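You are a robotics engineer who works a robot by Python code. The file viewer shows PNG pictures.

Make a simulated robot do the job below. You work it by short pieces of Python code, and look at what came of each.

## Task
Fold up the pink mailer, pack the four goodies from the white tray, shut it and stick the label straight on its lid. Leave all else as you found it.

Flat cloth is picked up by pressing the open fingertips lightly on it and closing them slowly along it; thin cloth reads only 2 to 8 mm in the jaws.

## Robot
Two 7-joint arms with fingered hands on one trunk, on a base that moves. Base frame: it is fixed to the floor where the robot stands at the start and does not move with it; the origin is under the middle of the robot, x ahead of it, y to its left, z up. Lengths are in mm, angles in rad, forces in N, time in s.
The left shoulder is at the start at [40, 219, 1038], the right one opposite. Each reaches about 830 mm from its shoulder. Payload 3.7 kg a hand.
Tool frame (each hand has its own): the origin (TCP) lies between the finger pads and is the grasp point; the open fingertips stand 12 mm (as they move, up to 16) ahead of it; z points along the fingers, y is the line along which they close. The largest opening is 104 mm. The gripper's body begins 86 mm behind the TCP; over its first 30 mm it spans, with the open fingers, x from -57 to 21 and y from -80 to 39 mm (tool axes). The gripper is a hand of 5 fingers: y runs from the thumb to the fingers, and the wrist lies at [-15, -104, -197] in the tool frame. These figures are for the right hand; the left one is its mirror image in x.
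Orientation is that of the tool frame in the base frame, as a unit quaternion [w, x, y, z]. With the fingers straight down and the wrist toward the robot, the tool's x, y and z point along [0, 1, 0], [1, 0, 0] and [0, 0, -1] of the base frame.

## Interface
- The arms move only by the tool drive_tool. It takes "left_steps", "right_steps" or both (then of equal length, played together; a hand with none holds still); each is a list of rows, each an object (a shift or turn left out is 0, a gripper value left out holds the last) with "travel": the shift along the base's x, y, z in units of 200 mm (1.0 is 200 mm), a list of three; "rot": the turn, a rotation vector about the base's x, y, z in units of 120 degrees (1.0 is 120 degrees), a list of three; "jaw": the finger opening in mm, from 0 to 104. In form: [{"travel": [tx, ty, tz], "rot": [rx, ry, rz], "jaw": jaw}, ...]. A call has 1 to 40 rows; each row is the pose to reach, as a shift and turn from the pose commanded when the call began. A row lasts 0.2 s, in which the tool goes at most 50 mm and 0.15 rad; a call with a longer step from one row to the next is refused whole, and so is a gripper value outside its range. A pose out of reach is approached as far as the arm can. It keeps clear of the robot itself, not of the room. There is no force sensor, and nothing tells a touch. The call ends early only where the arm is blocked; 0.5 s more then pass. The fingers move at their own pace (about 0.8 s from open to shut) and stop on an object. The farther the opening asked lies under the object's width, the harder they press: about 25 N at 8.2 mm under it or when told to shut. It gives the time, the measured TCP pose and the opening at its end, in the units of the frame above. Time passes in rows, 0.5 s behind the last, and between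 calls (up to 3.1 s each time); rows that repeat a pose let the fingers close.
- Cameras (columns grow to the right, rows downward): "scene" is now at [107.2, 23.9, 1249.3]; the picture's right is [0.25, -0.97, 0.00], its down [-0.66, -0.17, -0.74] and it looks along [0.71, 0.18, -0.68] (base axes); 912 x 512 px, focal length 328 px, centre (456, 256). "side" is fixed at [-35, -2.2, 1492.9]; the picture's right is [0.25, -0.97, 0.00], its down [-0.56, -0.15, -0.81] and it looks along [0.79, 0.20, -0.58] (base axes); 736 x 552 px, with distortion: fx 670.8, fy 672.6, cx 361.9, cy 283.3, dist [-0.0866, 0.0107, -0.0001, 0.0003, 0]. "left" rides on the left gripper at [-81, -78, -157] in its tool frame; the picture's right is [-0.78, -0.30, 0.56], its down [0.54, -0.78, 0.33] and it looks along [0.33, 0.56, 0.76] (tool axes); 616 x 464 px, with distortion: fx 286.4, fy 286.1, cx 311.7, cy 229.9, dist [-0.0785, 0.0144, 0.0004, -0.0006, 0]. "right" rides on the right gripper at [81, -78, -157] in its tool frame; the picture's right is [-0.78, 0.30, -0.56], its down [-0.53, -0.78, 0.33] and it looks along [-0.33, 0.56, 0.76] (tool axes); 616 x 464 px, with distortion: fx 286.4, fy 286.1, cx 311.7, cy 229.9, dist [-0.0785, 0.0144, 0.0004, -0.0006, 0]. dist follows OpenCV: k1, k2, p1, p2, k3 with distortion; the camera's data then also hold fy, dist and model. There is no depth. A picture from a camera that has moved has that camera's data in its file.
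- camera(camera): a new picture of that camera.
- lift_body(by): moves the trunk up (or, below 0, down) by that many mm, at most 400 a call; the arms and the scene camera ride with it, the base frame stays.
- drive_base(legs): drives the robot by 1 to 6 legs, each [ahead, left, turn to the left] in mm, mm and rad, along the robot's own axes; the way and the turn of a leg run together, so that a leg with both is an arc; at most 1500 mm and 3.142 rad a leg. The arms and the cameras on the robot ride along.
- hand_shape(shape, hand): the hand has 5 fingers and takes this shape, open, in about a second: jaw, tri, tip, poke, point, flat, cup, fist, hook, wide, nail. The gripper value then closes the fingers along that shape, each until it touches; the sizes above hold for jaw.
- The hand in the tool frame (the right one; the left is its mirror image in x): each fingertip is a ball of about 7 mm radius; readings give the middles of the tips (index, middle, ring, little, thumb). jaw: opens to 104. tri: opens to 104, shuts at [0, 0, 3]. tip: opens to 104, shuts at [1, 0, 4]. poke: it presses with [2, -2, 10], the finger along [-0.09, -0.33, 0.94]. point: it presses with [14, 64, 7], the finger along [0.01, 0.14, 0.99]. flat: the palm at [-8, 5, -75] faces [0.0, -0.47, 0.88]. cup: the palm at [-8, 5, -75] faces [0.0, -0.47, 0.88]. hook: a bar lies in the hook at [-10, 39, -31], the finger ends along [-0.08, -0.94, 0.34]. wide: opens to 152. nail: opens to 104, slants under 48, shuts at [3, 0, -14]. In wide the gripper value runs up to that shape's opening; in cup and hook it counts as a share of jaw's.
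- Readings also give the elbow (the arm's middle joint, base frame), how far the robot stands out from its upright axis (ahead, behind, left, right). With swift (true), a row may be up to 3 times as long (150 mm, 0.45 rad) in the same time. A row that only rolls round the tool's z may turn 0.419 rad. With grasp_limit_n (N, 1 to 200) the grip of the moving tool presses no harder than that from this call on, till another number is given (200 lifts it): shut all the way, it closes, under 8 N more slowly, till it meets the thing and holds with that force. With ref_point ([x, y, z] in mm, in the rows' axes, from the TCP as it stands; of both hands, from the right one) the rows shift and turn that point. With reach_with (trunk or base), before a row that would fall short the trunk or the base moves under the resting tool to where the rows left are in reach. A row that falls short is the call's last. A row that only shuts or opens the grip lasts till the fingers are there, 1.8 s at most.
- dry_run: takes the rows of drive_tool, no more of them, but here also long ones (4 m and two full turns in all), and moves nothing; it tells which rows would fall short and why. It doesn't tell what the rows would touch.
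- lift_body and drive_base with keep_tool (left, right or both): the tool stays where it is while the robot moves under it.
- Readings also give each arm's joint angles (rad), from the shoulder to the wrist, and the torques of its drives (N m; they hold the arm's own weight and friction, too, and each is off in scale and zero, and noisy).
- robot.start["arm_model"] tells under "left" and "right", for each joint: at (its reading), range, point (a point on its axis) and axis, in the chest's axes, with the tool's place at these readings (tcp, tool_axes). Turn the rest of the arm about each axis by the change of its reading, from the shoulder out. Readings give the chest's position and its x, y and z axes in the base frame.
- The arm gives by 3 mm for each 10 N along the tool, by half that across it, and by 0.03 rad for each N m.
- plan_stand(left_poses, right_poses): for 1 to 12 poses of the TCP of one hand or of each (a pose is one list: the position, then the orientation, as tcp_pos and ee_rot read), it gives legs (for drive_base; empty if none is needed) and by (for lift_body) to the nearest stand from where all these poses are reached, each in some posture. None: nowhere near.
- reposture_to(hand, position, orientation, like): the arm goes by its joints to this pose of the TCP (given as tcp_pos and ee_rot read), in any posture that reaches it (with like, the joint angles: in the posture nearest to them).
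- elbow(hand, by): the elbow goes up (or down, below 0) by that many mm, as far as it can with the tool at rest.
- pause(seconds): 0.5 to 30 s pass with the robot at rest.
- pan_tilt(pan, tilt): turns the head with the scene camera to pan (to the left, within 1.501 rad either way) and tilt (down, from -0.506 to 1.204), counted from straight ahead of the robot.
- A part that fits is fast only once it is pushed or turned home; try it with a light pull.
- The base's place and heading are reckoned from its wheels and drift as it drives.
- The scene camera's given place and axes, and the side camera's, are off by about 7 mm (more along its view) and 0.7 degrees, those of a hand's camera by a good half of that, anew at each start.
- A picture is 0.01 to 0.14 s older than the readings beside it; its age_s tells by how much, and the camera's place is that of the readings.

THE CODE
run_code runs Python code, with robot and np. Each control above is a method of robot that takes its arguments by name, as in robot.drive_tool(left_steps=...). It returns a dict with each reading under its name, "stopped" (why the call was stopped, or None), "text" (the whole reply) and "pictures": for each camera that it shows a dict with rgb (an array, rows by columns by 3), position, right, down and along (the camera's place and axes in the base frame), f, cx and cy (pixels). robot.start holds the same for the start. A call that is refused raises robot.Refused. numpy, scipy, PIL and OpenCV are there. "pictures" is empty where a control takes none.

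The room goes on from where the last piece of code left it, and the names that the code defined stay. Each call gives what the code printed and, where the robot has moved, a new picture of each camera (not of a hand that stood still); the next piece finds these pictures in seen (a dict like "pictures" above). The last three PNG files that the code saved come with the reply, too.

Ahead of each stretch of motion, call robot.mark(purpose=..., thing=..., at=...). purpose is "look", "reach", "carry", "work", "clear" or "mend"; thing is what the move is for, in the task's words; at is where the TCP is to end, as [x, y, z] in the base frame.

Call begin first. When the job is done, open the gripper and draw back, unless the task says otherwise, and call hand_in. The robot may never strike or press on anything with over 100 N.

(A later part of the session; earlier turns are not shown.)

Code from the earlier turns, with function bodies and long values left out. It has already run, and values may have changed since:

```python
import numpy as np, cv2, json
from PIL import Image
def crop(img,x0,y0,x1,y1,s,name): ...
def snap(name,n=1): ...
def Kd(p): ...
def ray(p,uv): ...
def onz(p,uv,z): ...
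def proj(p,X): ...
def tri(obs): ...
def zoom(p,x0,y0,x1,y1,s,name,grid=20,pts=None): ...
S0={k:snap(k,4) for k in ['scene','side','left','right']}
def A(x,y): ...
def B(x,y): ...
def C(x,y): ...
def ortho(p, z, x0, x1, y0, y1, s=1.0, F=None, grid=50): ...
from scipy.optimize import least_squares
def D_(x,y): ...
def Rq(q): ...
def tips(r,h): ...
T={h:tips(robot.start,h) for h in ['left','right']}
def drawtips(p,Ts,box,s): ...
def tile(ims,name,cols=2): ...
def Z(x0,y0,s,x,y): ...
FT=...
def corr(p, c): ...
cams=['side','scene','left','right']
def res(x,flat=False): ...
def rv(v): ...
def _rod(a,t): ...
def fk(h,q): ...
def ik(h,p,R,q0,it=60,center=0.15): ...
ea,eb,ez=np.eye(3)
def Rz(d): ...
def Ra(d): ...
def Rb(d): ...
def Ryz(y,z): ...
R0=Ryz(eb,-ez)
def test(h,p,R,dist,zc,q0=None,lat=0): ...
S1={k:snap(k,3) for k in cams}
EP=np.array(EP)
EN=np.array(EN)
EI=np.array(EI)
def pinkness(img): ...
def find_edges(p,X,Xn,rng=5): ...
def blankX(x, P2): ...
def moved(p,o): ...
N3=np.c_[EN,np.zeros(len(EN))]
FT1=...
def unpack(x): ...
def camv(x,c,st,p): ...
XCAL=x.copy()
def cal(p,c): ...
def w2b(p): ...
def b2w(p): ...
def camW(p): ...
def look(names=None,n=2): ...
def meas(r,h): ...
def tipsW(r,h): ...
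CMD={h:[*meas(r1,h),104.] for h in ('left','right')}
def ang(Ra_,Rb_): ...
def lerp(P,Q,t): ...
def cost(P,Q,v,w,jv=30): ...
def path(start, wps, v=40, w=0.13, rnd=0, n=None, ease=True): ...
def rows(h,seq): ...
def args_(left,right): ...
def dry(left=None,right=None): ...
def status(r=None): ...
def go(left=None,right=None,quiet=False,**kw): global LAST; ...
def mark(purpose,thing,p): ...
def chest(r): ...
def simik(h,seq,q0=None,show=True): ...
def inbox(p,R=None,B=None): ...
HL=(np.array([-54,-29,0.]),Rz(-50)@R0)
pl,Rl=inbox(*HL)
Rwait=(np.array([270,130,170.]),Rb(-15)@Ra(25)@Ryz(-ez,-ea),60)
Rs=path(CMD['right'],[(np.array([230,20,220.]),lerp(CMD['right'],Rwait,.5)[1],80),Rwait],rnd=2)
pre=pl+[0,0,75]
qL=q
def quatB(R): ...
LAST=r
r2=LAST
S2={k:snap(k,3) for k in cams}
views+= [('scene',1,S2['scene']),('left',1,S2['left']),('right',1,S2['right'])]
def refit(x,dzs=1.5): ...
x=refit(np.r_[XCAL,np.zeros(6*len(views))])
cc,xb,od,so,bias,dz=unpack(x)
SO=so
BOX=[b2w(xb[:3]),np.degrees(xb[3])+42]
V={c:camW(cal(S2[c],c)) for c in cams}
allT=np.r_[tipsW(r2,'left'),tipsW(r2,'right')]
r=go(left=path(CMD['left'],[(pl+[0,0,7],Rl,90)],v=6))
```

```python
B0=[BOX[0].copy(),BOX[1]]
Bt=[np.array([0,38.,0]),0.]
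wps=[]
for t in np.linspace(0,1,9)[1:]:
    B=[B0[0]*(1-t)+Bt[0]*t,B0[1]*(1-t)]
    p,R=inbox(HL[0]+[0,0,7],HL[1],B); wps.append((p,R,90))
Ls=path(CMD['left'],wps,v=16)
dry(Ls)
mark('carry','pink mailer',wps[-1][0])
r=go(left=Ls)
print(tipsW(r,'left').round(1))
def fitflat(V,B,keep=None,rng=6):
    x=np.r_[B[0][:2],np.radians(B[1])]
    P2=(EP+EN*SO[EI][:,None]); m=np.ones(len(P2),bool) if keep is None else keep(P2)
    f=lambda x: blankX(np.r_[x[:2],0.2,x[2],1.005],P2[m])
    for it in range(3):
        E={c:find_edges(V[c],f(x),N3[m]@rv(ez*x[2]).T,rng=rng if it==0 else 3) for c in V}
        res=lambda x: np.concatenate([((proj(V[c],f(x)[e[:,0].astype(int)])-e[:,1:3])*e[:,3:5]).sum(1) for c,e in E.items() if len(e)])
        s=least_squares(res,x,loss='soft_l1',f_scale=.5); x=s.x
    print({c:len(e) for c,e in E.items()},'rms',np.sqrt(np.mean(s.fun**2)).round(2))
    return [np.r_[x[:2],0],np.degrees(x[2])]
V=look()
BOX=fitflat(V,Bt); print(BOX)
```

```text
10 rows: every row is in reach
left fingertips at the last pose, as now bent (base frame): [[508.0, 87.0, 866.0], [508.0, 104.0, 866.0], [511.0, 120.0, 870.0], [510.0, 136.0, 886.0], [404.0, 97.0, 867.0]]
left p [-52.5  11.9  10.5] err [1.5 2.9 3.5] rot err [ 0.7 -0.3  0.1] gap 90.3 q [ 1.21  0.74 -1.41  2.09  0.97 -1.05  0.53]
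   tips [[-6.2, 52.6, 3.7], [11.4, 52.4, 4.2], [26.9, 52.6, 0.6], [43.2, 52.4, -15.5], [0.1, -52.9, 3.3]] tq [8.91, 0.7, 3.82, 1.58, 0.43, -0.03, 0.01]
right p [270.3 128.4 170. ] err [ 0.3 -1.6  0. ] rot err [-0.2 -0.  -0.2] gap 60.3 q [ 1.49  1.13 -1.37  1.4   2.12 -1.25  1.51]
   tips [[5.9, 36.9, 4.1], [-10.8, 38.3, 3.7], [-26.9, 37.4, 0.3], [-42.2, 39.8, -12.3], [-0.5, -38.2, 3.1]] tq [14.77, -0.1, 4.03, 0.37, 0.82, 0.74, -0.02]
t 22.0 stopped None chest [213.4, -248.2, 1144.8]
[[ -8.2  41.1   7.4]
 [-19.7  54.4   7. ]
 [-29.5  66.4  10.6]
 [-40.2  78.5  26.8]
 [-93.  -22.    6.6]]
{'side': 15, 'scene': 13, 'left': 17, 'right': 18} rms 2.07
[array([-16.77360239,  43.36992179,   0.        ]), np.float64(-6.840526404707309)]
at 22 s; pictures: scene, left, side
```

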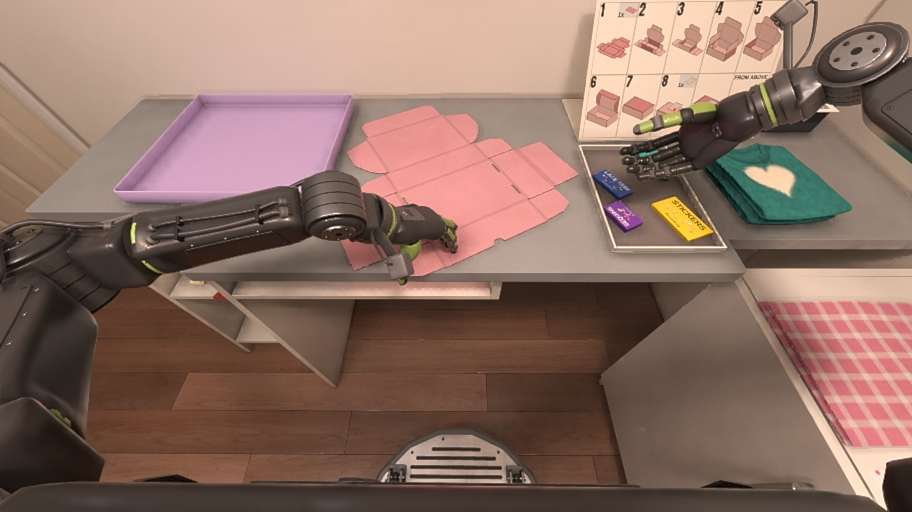

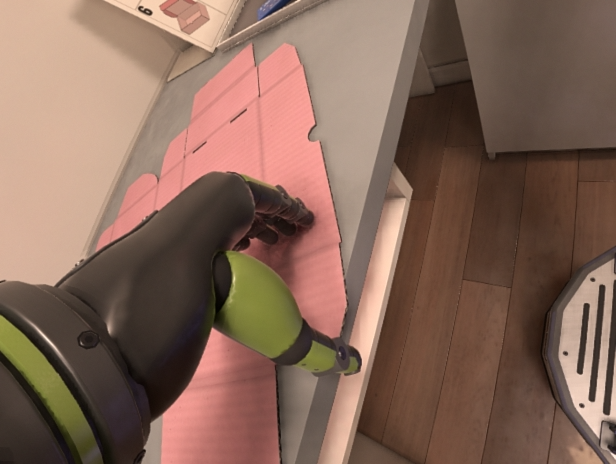

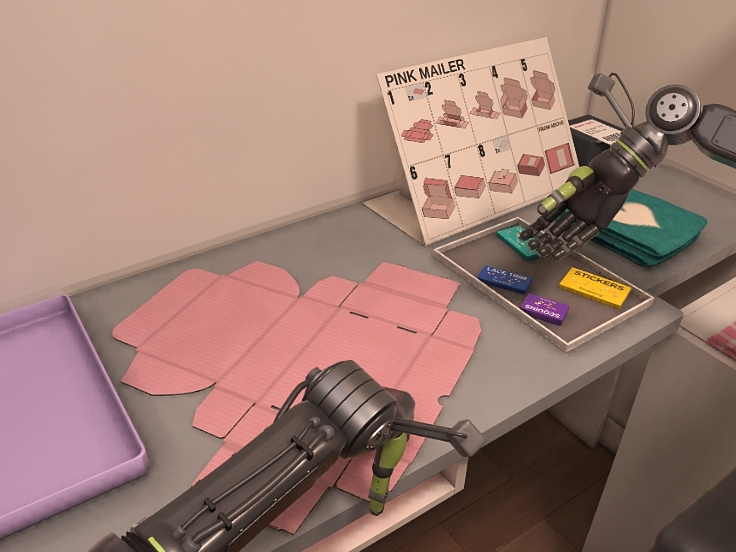

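```python
Bn=fitflat(V,B0); print(Bn,B0)
print(fitflat({'side':V['side']},B0), fitflat({'side':camW(cal(S1['side'],'side'))},B0), fitflat({'side':camW(cal(S2['side'],'side'))},B0))
BOX=Bn
d=np.abs(V['side']['rgb'].astype(int)-S1['side']['rgb'].astype(int)).sum(2)
Image.fromarray(np.clip(d*3,0,255).astype(np.uint8)).resize((1472,1104)).save('a.png')
zoom(V['left'],230,150,400,400,6,'b.png')
zoom(V['right'],150,200,340,400,6,'c.png')
```

```text
{'side': 185, 'scene': 177, 'left': 125, 'right': 191} rms 0.44
[array([  7.2527736 , 189.36357358,   0.        ]), np.float64(29.4265486574581)] [array([7.48437561e+00, 1.90890728e+02, 1.27207138e-01]), np.float64(29.508535312144133)]
{'side': 184} rms 0.14
{'side': 210} rms 0.41
{'side': 173} rms 0.14
[array([  7.54070036, 189.41700395,   0.        ]), np.float64(29.454860551887833)] [array([  7.78470744, 190.53715862,   0.        ]), np.float64(29.511517907842403)] [array([  7.7490718 , 190.47781156,   0.        ]), np.float64(29.49767965248382)]
at 22 s; pictures: a.png, b.png, c.png
```

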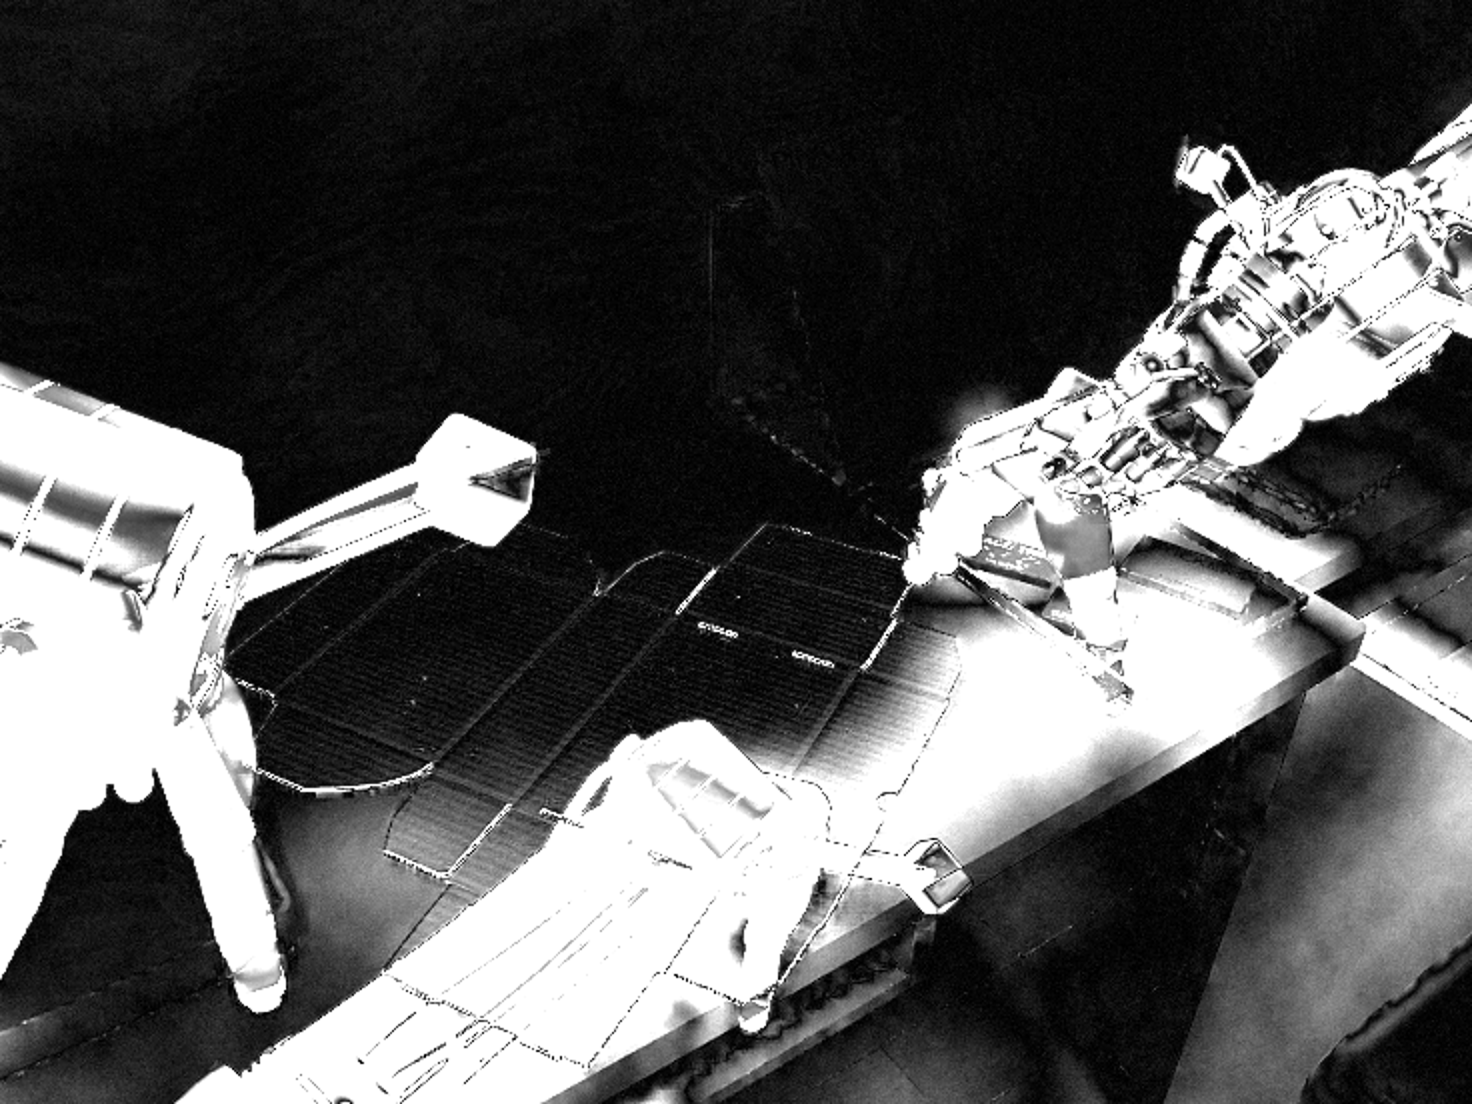

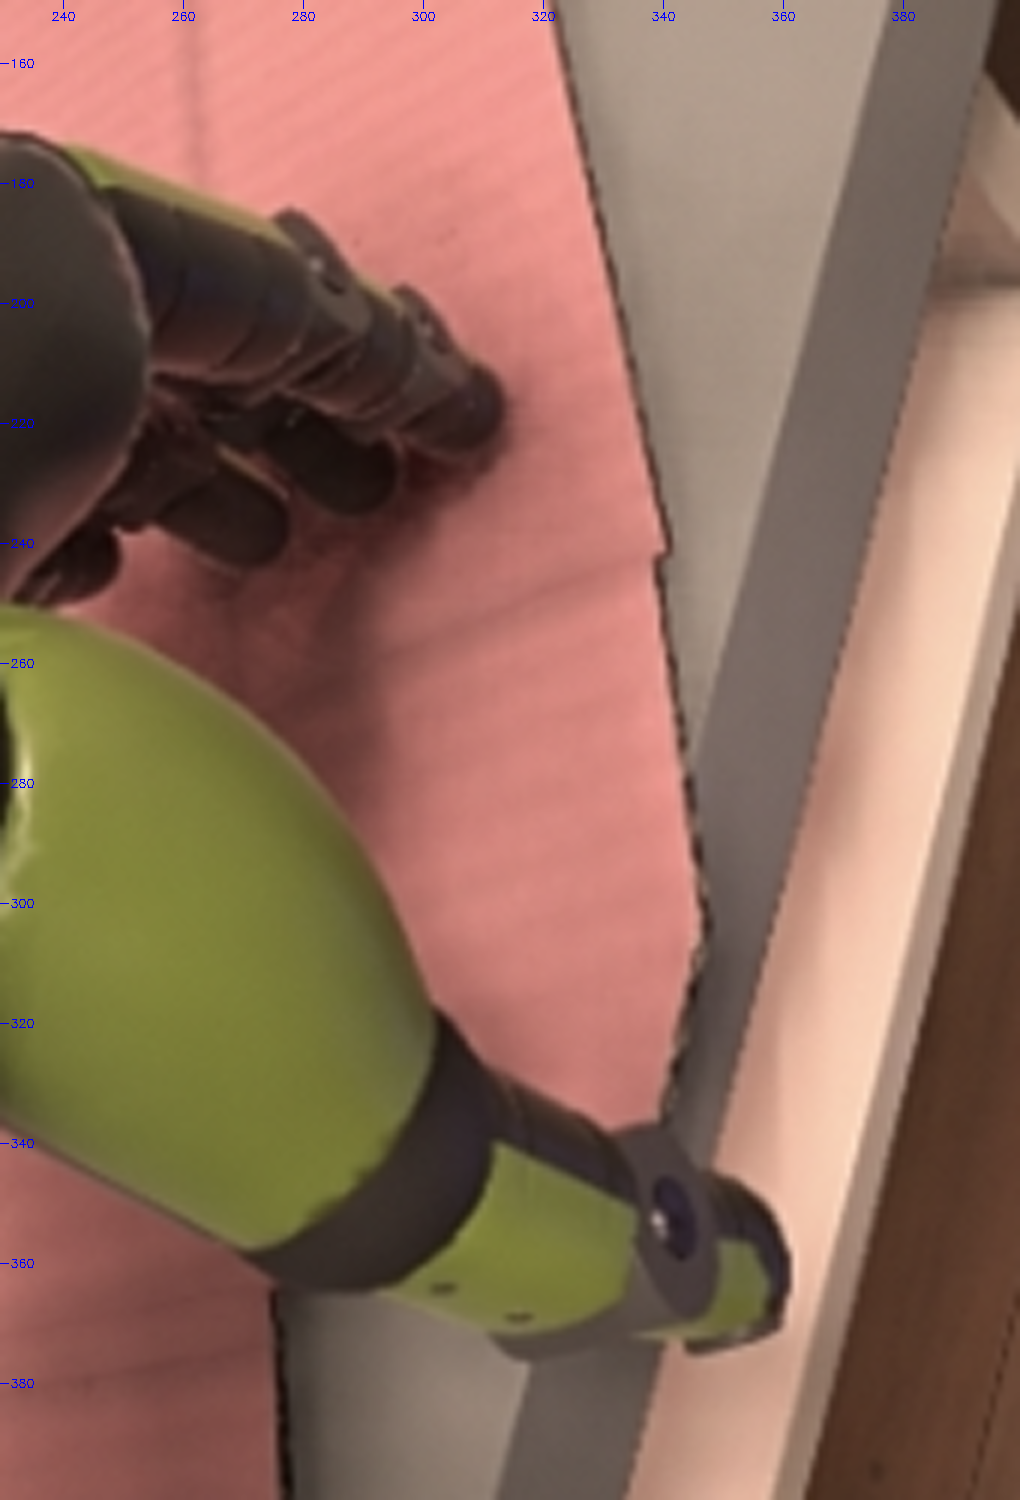

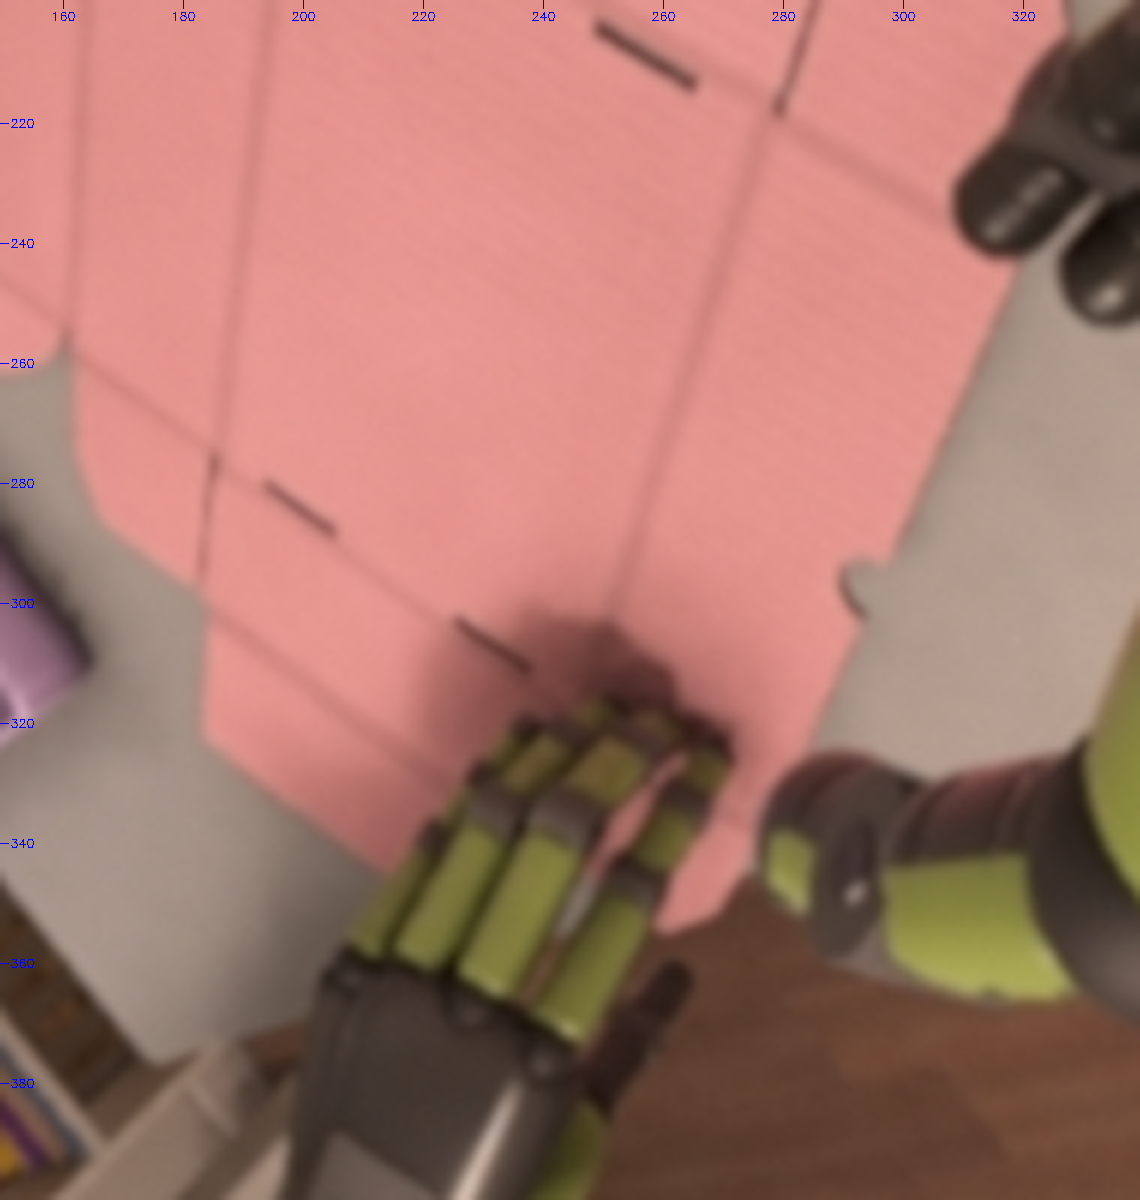

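```python
HL2=(np.array([-55,10,0.]),Rz(-90)@R0)
pl,Rl=inbox(*HL2)
p0=CMD['left'][0]
Ls=path(CMD['left'],[(p0+[0,0,35],CMD['left'][1],85),(pl+[0,0,45],Rl,50),(pl+[0,0,16],Rl,50,20)],rnd=2)
Ls+=path(Ls[-1],[(pl+[0,0,7.5],Rl,50)],v=5)
pr,Rr=inbox([55,-128,45],Rz(0)@R0)
Rs=path(CMD['right'],[(pr+[60,0,80],lerp(CMD['right'],(pr,Rr,0),.7)[1],40),(pr,Rr,30)],rnd=2)
dry(Ls,Rs)
mark('mend','pink mailer',pr)
r=robot.hand_shape(shape='nail',hand='right'); LAST=r; print(r['right_fingertips'],r['right_finger_gap'])
CMD['right'][2]=r['right_finger_gap']
Rs=path(CMD['right'],[(pr+[60,0,80],lerp(CMD['right'],(pr,Rr,0),.7)[1],40),(pr,Rr,30)],rnd=2)
r=go(Ls,Rs)
print(tipsW(r,'left').round(1),tipsW(r,'right').round(1))
```

```text
17 rows: every row is in reach
left fingertips at the last pose, as now bent (base frame): [[621.0, 192.0, 866.0], [625.0, 209.0, 866.0], [629.0, 224.0, 870.0], [631.0, 240.0, 886.0], [520.0, 221.0, 867.0]]
right fingertips at the last pose, as now bent (base frame): [[650.0, 86.0, 905.0], [667.0, 83.0, 905.0], [683.0, 80.0, 909.0], [699.0, 78.0, 921.0], [640.0, 12.0, 905.0]]
[[-0.5, 58.2, 3.2], [-8.7, -3.1, -45.4], [-24.6, -6.7, -53.7], [-36.2, -8.4, -57.1], [-0.9, -58.8, 2.5]] 97.9
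left p [-46.1 171.1  12.9] err [-0.6  0.   5.4] rot err [ 0.2 -0.2 -0.3] gap 49.9 q [ 1.28  0.44 -1.33  1.28  1.48 -0.97 -0.31]
   tips [[-6.4, 32.7, 5.4], [10.8, 31.4, 3.5], [26.1, 32.5, 0.0], [42.4, 35.6, -11.4], [-0.2, -33.4, 2.8]] tq [11.85, 0.18, 2.43, -0.23, -0.38, -0.1, -0.09]
right p [118.5 102.3  45.3] err [ 0.4 -2.6  0.3] rot err [0.2 0.1 0.1] gap 30.6 q [ 1.47  0.81 -1.59  1.88  1.08 -0.97  0.69]
   tips [[1.9, 21.5, -14.4], [-10.2, -4.0, -46.8], [-24.9, -7.6, -55.6], [-36.6, -7.4, -61.7], [2.3, -22.5, -15.0]] tq [16.21, 0.72, 3.85, 0.91, -0.66, 0.95, 0.07]
t 26.8 stopped None chest [213.4, -249.8, 1148.7]
[[-14.4 181.4   7.6]
 [-24.  195.8   9.5]
 [-30.5 209.7  13.1]
 [-35.7 225.4  24.5]
 [-75.2 154.6  10. ]] [[106.2 120.1  59.8]
 [129.4 103.7  92.1]
 [144.  107.8 100.9]
 [154.1 113.7 107. ]
 [127.6  81.6  60.2]]
at 27 s; pictures: scene, right, left, side
```

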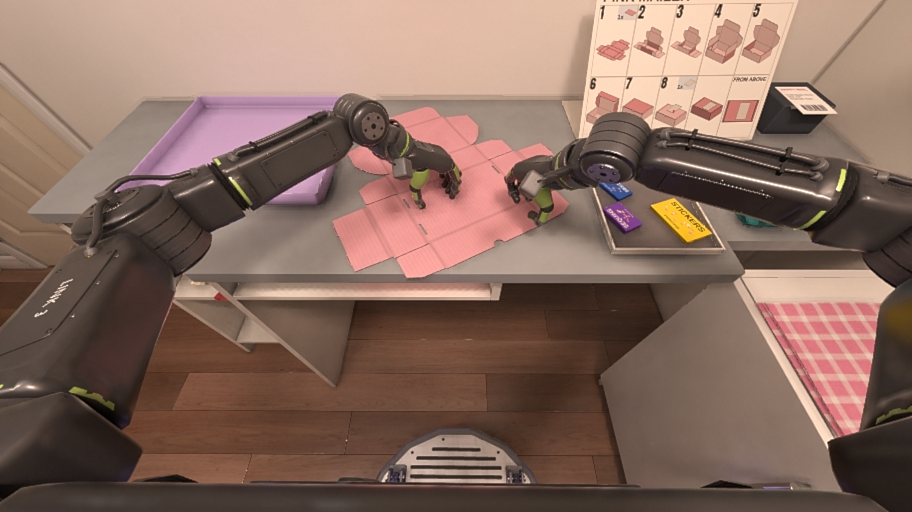

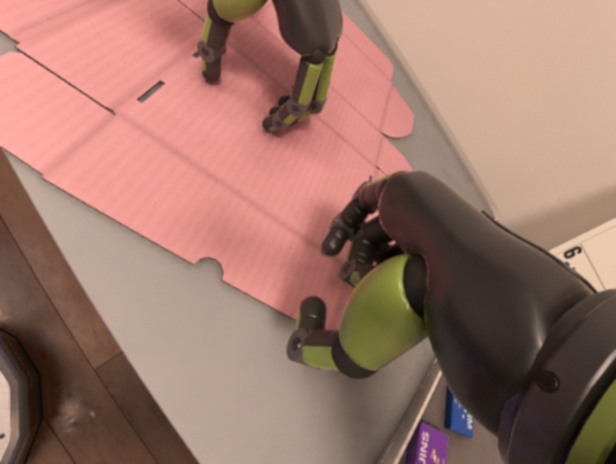

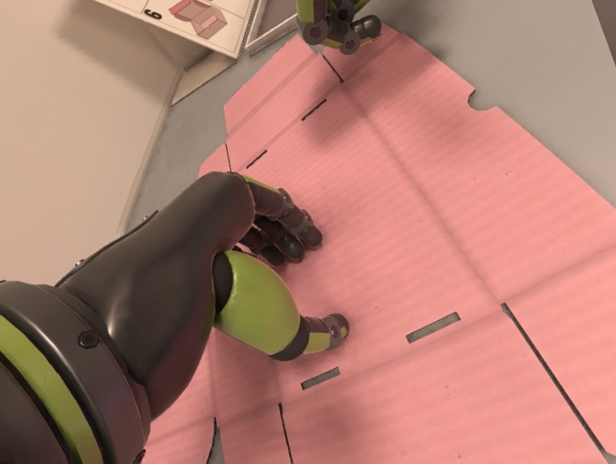

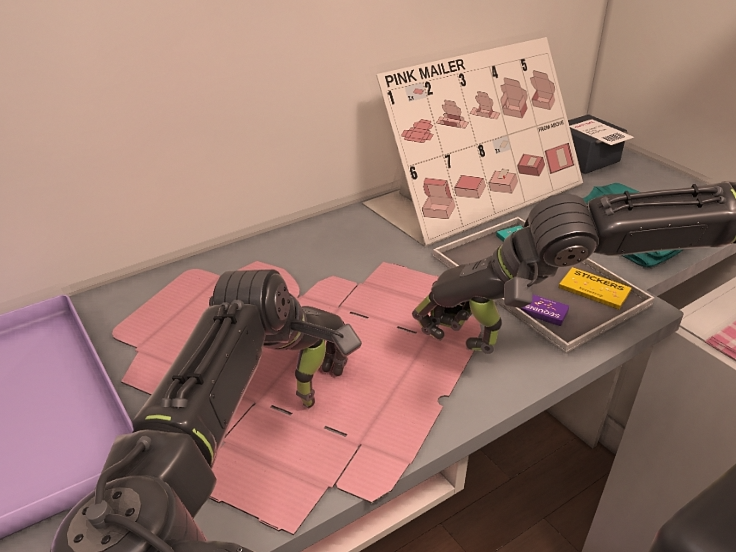

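```python
V=look(n=4)
allT=np.r_[tipsW(LAST,'left'),tipsW(LAST,'right')]
tile([drawtips(V['side'],allT,(405,290,505,365),8),drawtips(V['scene'],allT,(485,160,585,235),8),drawtips(V['left'],allT,(290,0,390,75),8),drawtips(V['right'],allT,(270,200,420,380),4)],'a.png',2)
zoom(V['right'],270,285,350,375,12,'b.png')
zoom(V['right'],180,20,330,150,8,'c.png')
```

```text
at 27 s; pictures: a.png, b.png, c.png
```

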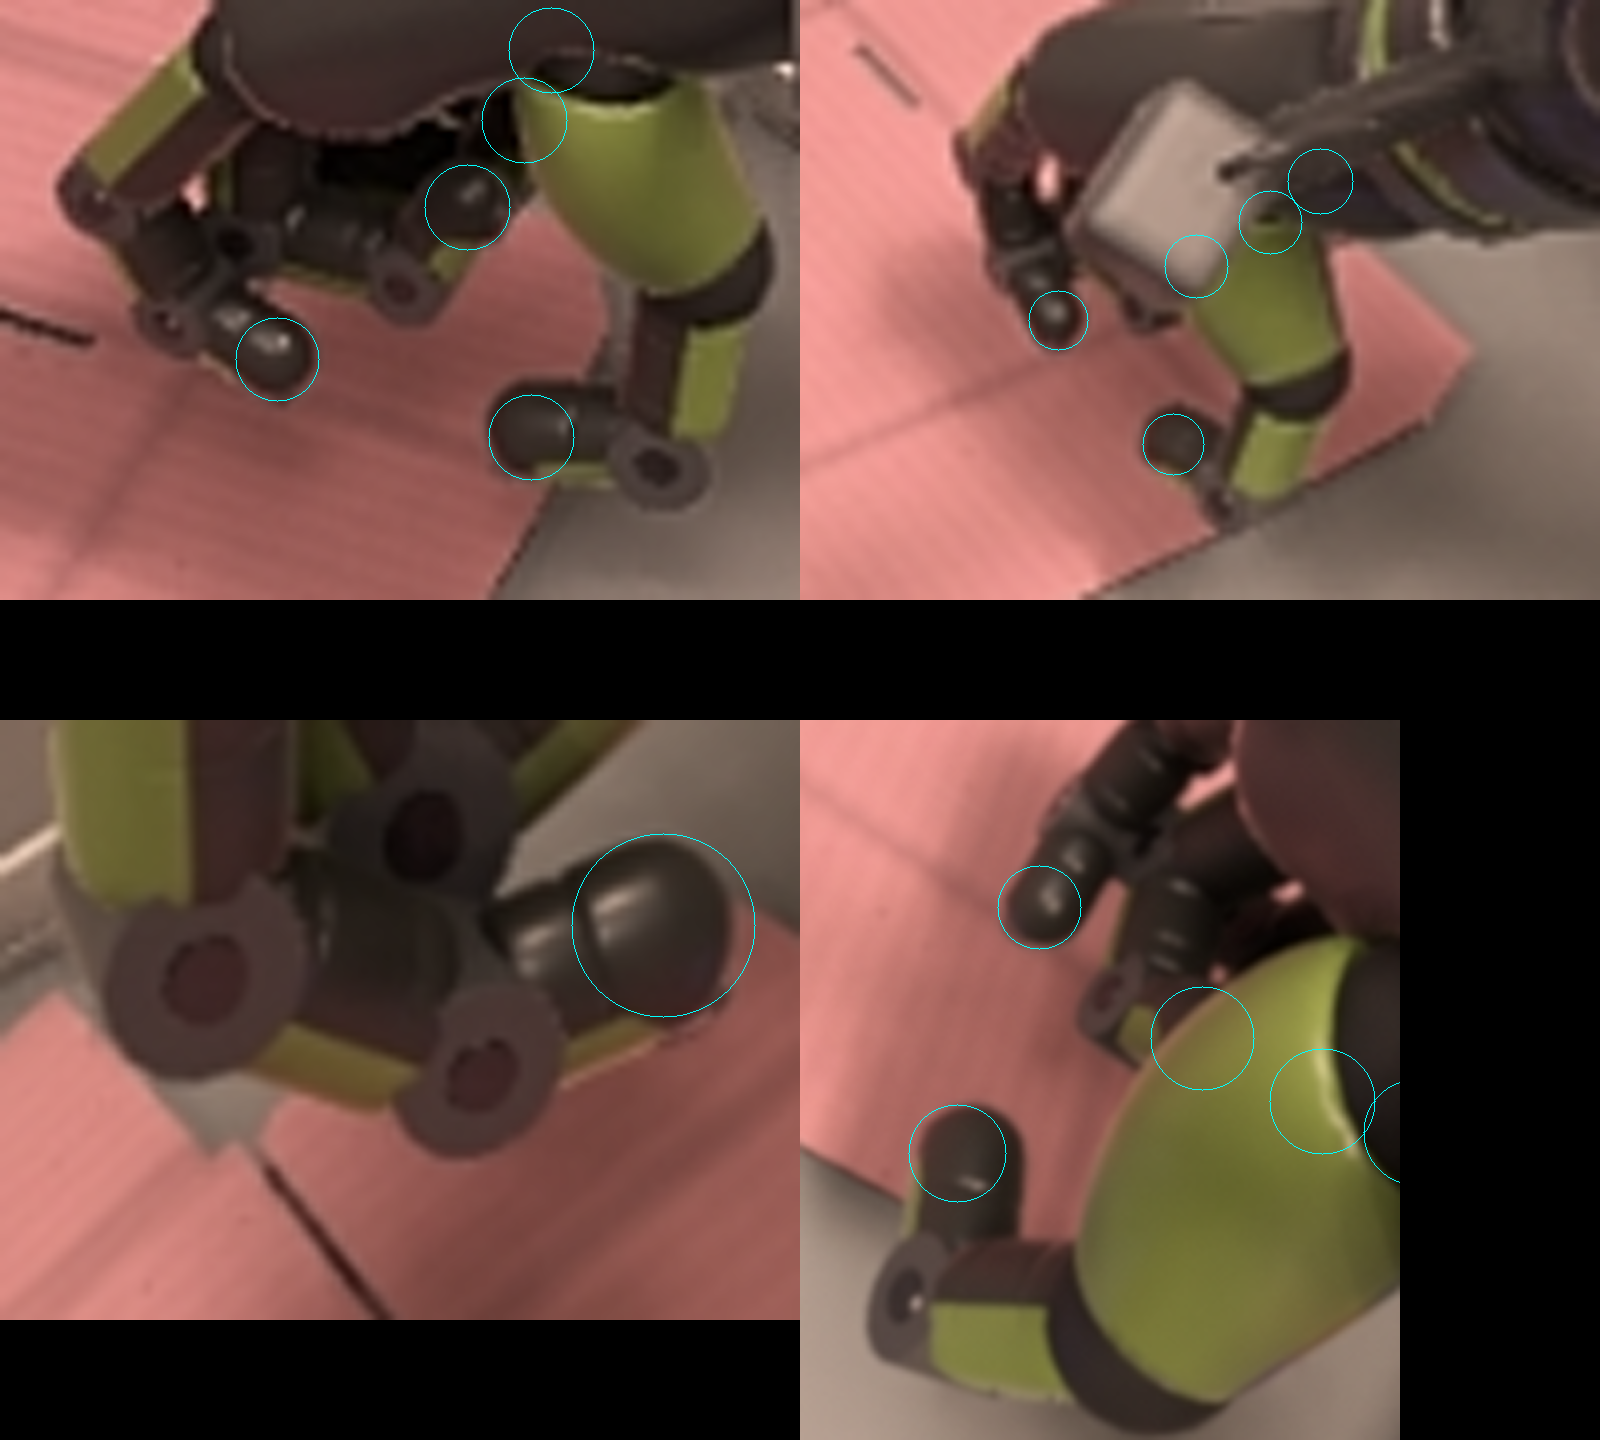

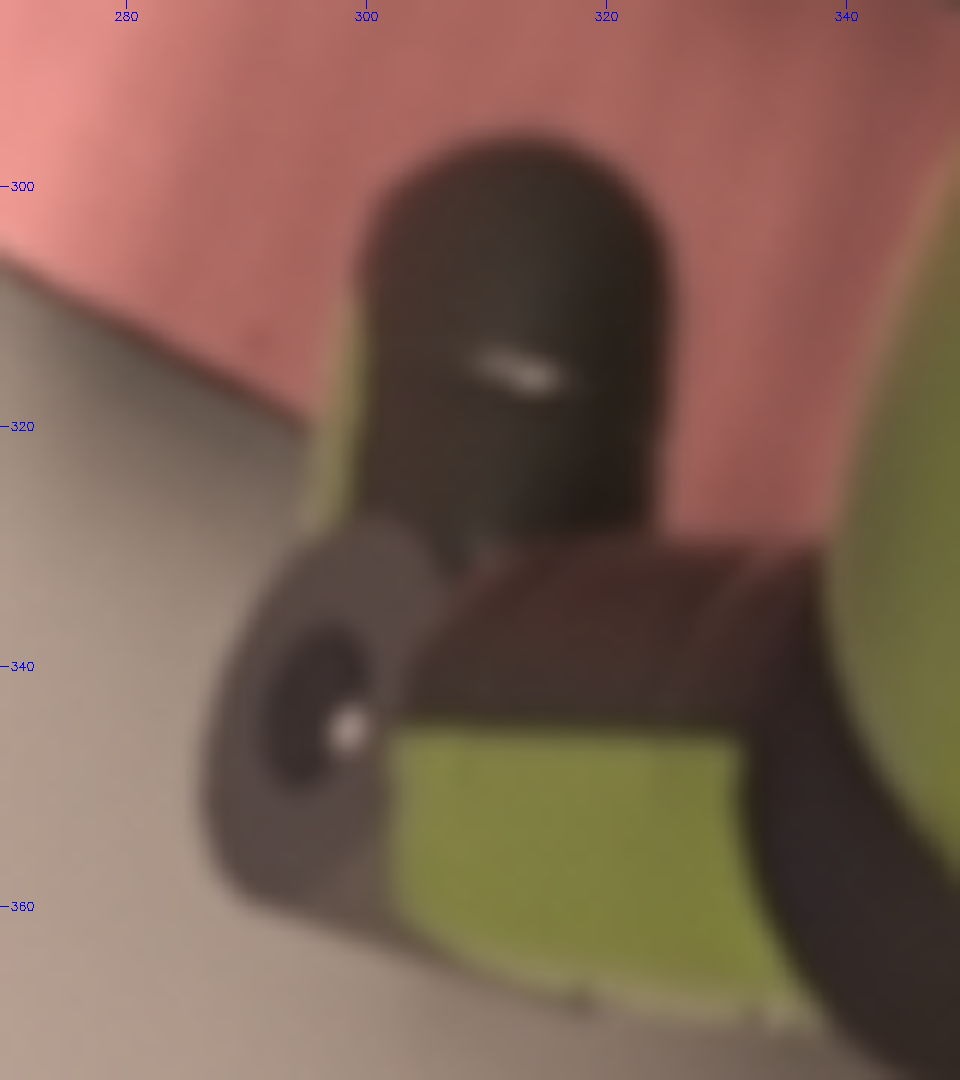

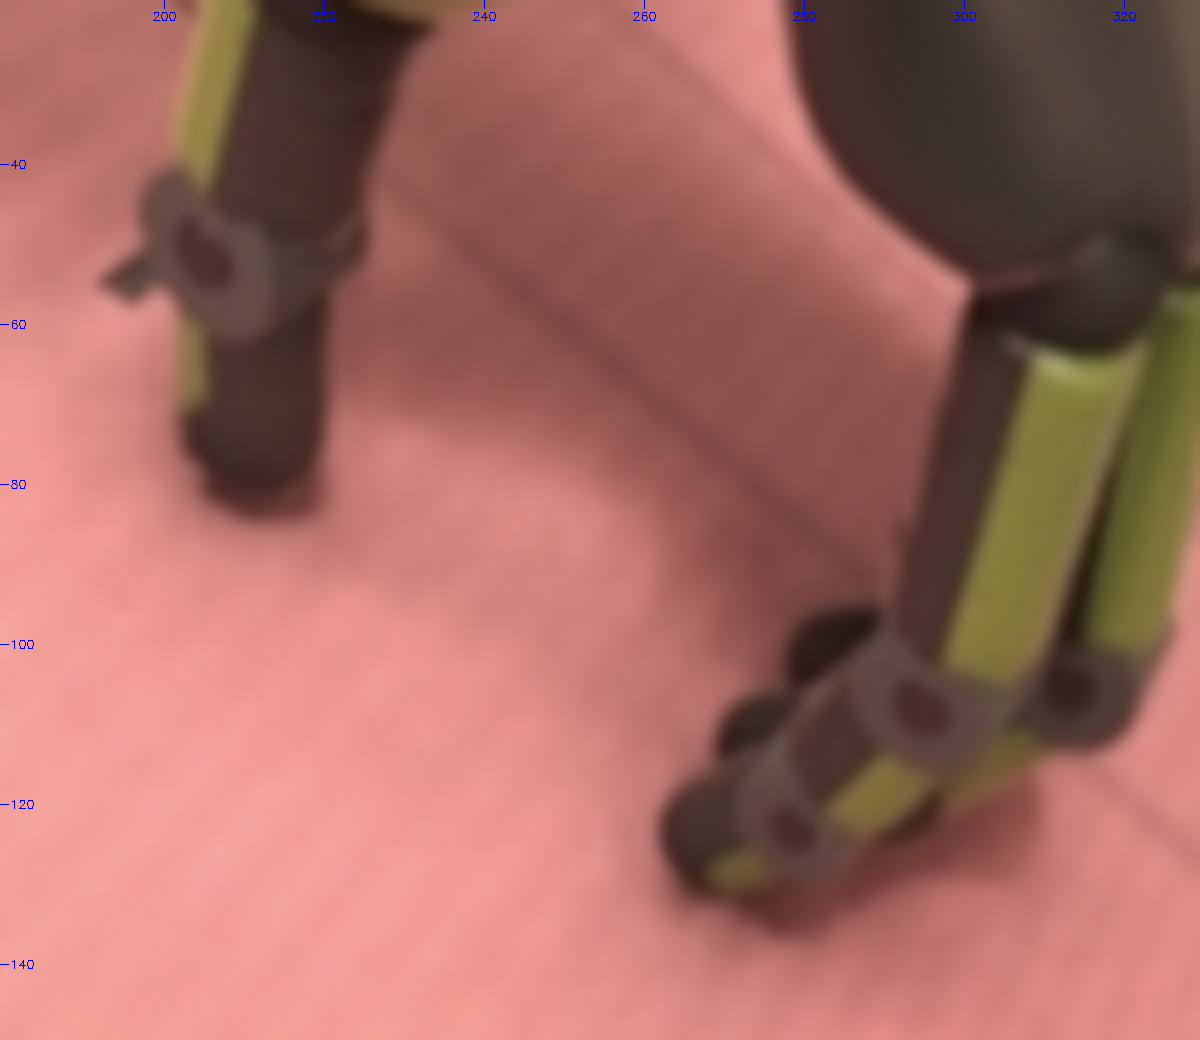

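```python
def tool(h,X,r=None):
    p,R=meas(r or LAST,h); return ((X-p)@R).round(1)
for n,h,o in [('tIP','right',[('side',Z(405,290,8,657,465)),('right',Z(270,285,12,315,705))]),
 ('DIP','right',[('side',Z(405,290,8,160,320)),('left',Z(290,0,8,485,350))]),
 ('PIP','right',[('side',Z(405,290,8,85,200)),('left',Z(290,0,8,205,255))]),
 ('tring','right',[('side',Z(405,290,8,705,275)),('scene',Z(485,160,8,500,380)),('right',Z(270,200,4,345,630))])]:
    X,e=tri([(V[c],uv) for c,uv in o]); print(n,tool(h,X),e)
# left hand joints at opening 50: intersect the right camera's rays with the plane x=const of the left tool
def onplane(p,uv,P0,n):
    v=ray(p,uv)[0]; return p['position']+v*((P0-p['position'])@n)/(v@n)
pL_,RL_=meas(LAST,'left')
for n,uv,x0 in [('DIP',(790,828),-12.5),('PIP',(922,710),-15),('MCP',(1090,290),-14),('midPIP',(1072,690),3),('tIP',(205,252),-8)]:
    print(n,tool('left',onplane(V['right'],Z(180,20,8,*uv),pL_+RL_[:,0]*x0,RL_[:,0])))
tile([drawtips(cal(S0['left'],'left'),T['left'],(325,345,375,395),16),drawtips(cal(S0['right'],'right'),T['right'],(255,350,305,400),16),drawtips(V['left'],allT,(345,5,395,55),16),drawtips(V['left'],allT,(310,305,360,355),16)],'a.png')
```

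```text
tIP [  6.5 -44.6 -21. ] [array([0.2, 0.1]), array([ 0.3, -0.7])]
DIP [  8.6  39.8 -19.9] [array([0.1, 0.6]), array([-1.2, -0.7])]
PIP [ 10.5  53.4 -41.4] [array([0.2, 0.6]), array([-1.5, -0.4])]
tring [ -5.1 -45.5 -52.4] [array([ 0.7, -0.4]), array([ 0.6, -0.1]), array([-2.7, -4. ])]
DIP [-12.5  40.6  -9.3]
PIP [-15.   43.7 -34.9]
MCP [-14.   32.5 -80.3]
midPIP [  3.   55.8 -36.2]
tIP [ -8.  -39.7 -17.6]
at 27 s; pictures: a.png
```

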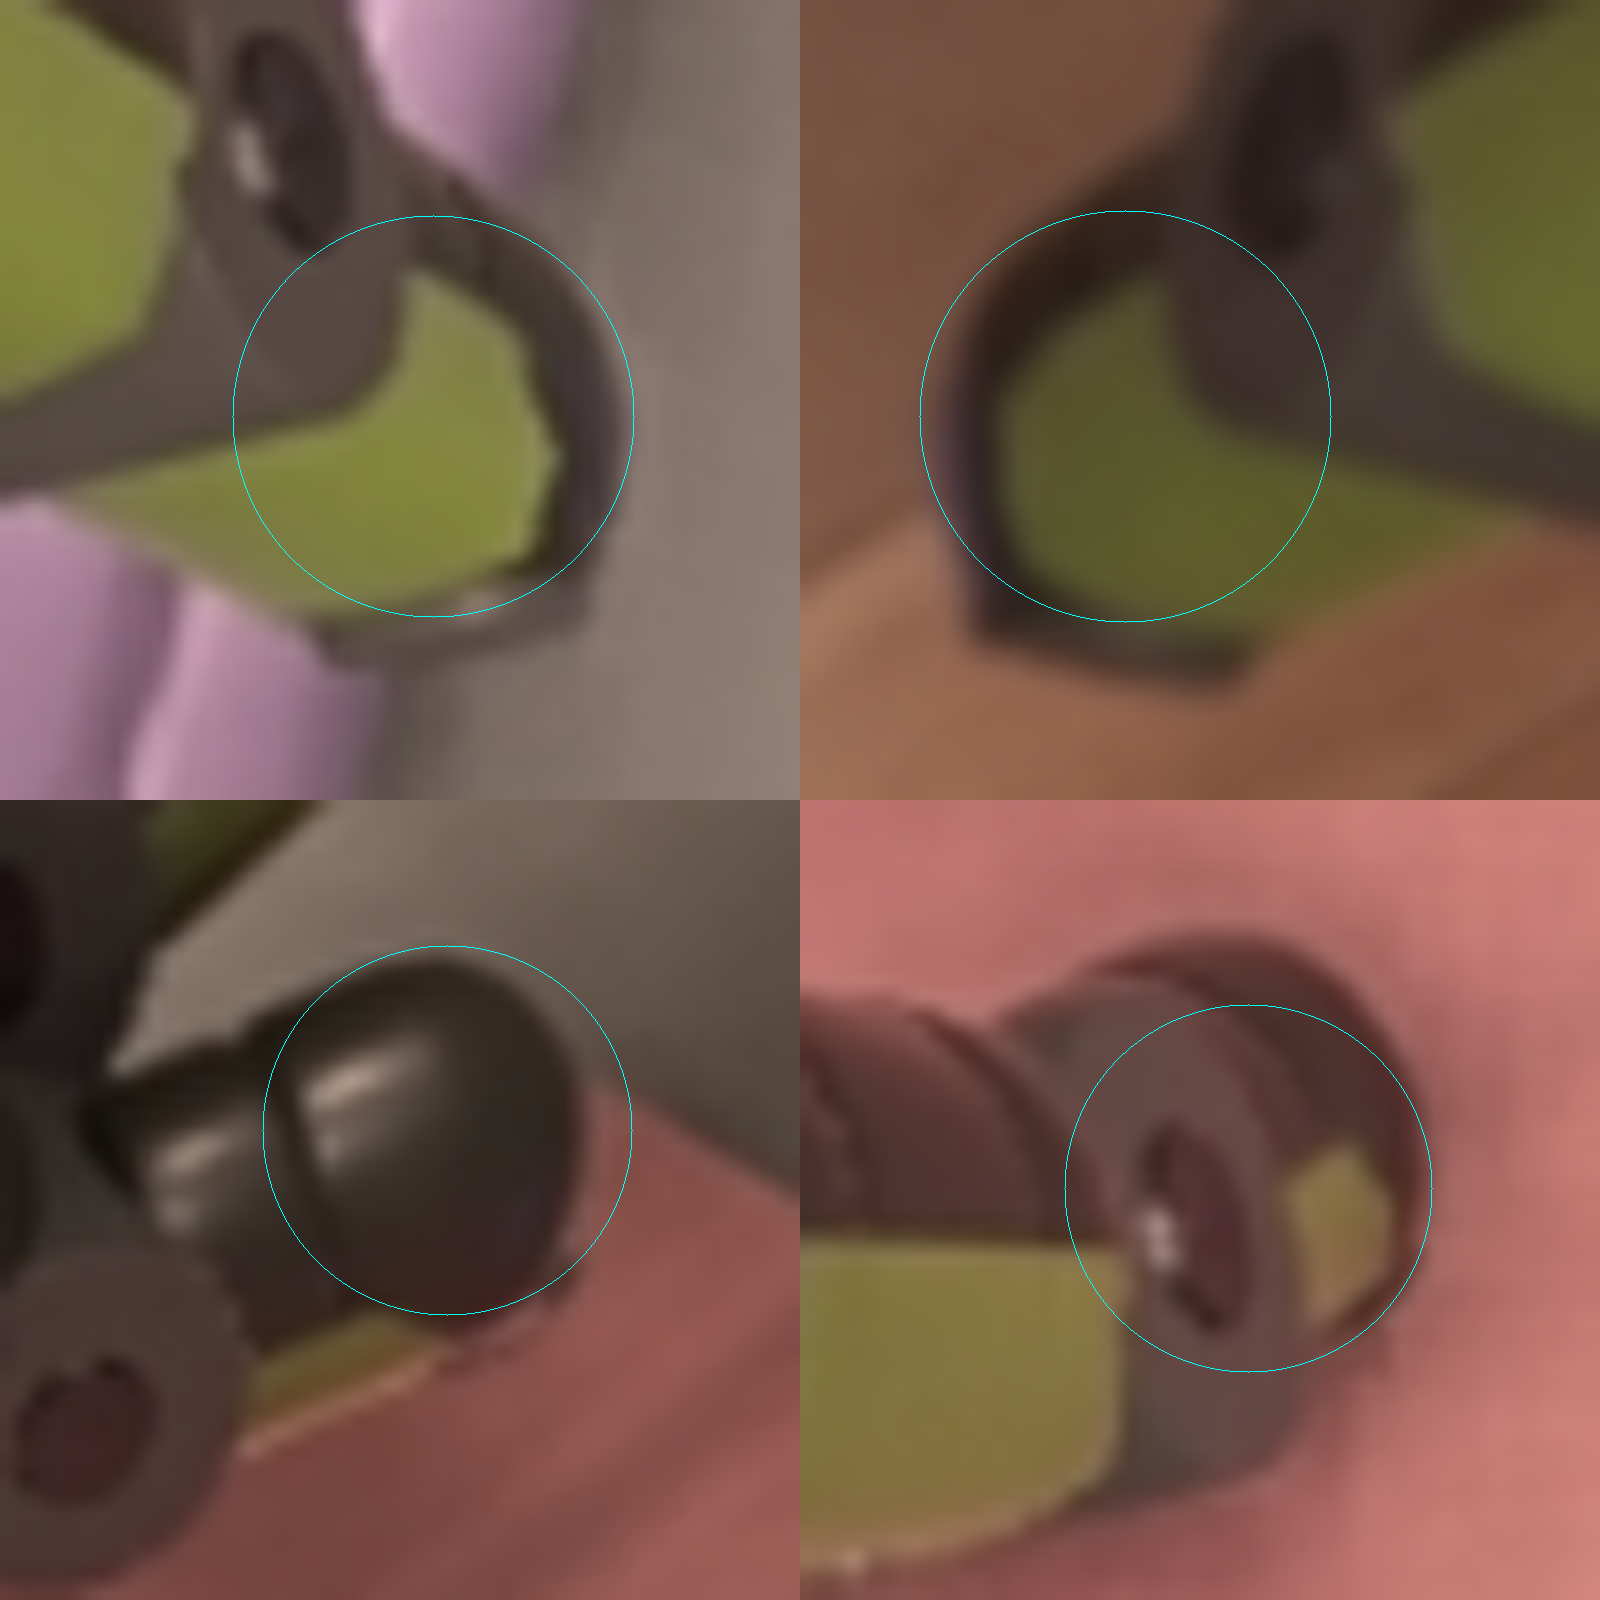

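```python
Bn=fitflat(V,BOX); print(Bn); BOX=Bn
def place(pt_tool,X,R): return np.array(X,float)-R@np.array(pt_tool,float)
NT=np.array([2,-23.1,-6.2])
Xn,Rn=inbox([55,-151,-3.5],Ra(6)@R0)
pn=place(NT,Xn,Rn)
Rs=path(CMD['right'],[(pn+[0,0,12],Rn,40,20),(pn,Rn,40,5)])
mark('reach','front wall of the mailer',pn)
r=go(right=Rs)
def tobox(X,B=None):
    B=B or BOX; return (np.array(X,float)-[B[0][0],B[0][1],0])@Rz(B[1])
print(tobox(tipsW(r,'right')).round(1))
```

```text
{'side': 156, 'scene': 169, 'left': 61, 'right': 72} rms 0.45
[array([  6.98279009, 189.21803638,   0.        ]), np.float64(29.465557666524827)]
left p [-44.8 172.   12.8] err [0.8 0.9 5.3] rot err [ 0.3 -0.2 -0.1] gap 50.2 q [ 1.28  0.44 -1.34  1.28  1.48 -0.97 -0.31]
   tips [[-6.1, 32.5, 4.9], [10.8, 31.4, 3.5], [26.1, 32.5, 0.0], [42.4, 35.6, -11.4], [-0.1, -35.0, 2.9]] tq [12.0, 1.27, 3.03, 0.37, -0.38, -0.28, -0.14]
right p [119.6 103.5  -4.6] err [ 0.4 -2.8  2.7] rot err [-0.   0.1  0.1] gap 40.9 q [ 1.31  0.85 -1.6   1.9   0.82 -0.82  0.79]
   tips [[2.4, 27.5, -13.6], [-10.2, -4.0, -46.8], [-24.9, -7.6, -55.6], [-36.6, -7.4, -61.7], [2.2, -27.8, -14.6]] tq [15.93, 1.61, 4.11, 1.32, -0.58, 0.86, -0.01]
t 28.5 stopped None chest [213.7, -249.9, 1148.7]
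[[  53.5 -104.1   11.8]
 [  66.2 -138.9   41.5]
 [  80.9 -143.3   49.9]
 [  92.7 -143.7   55.9]
 [  53.8 -159.2    7. ]]
at 28 s; pictures: scene, right, side
```

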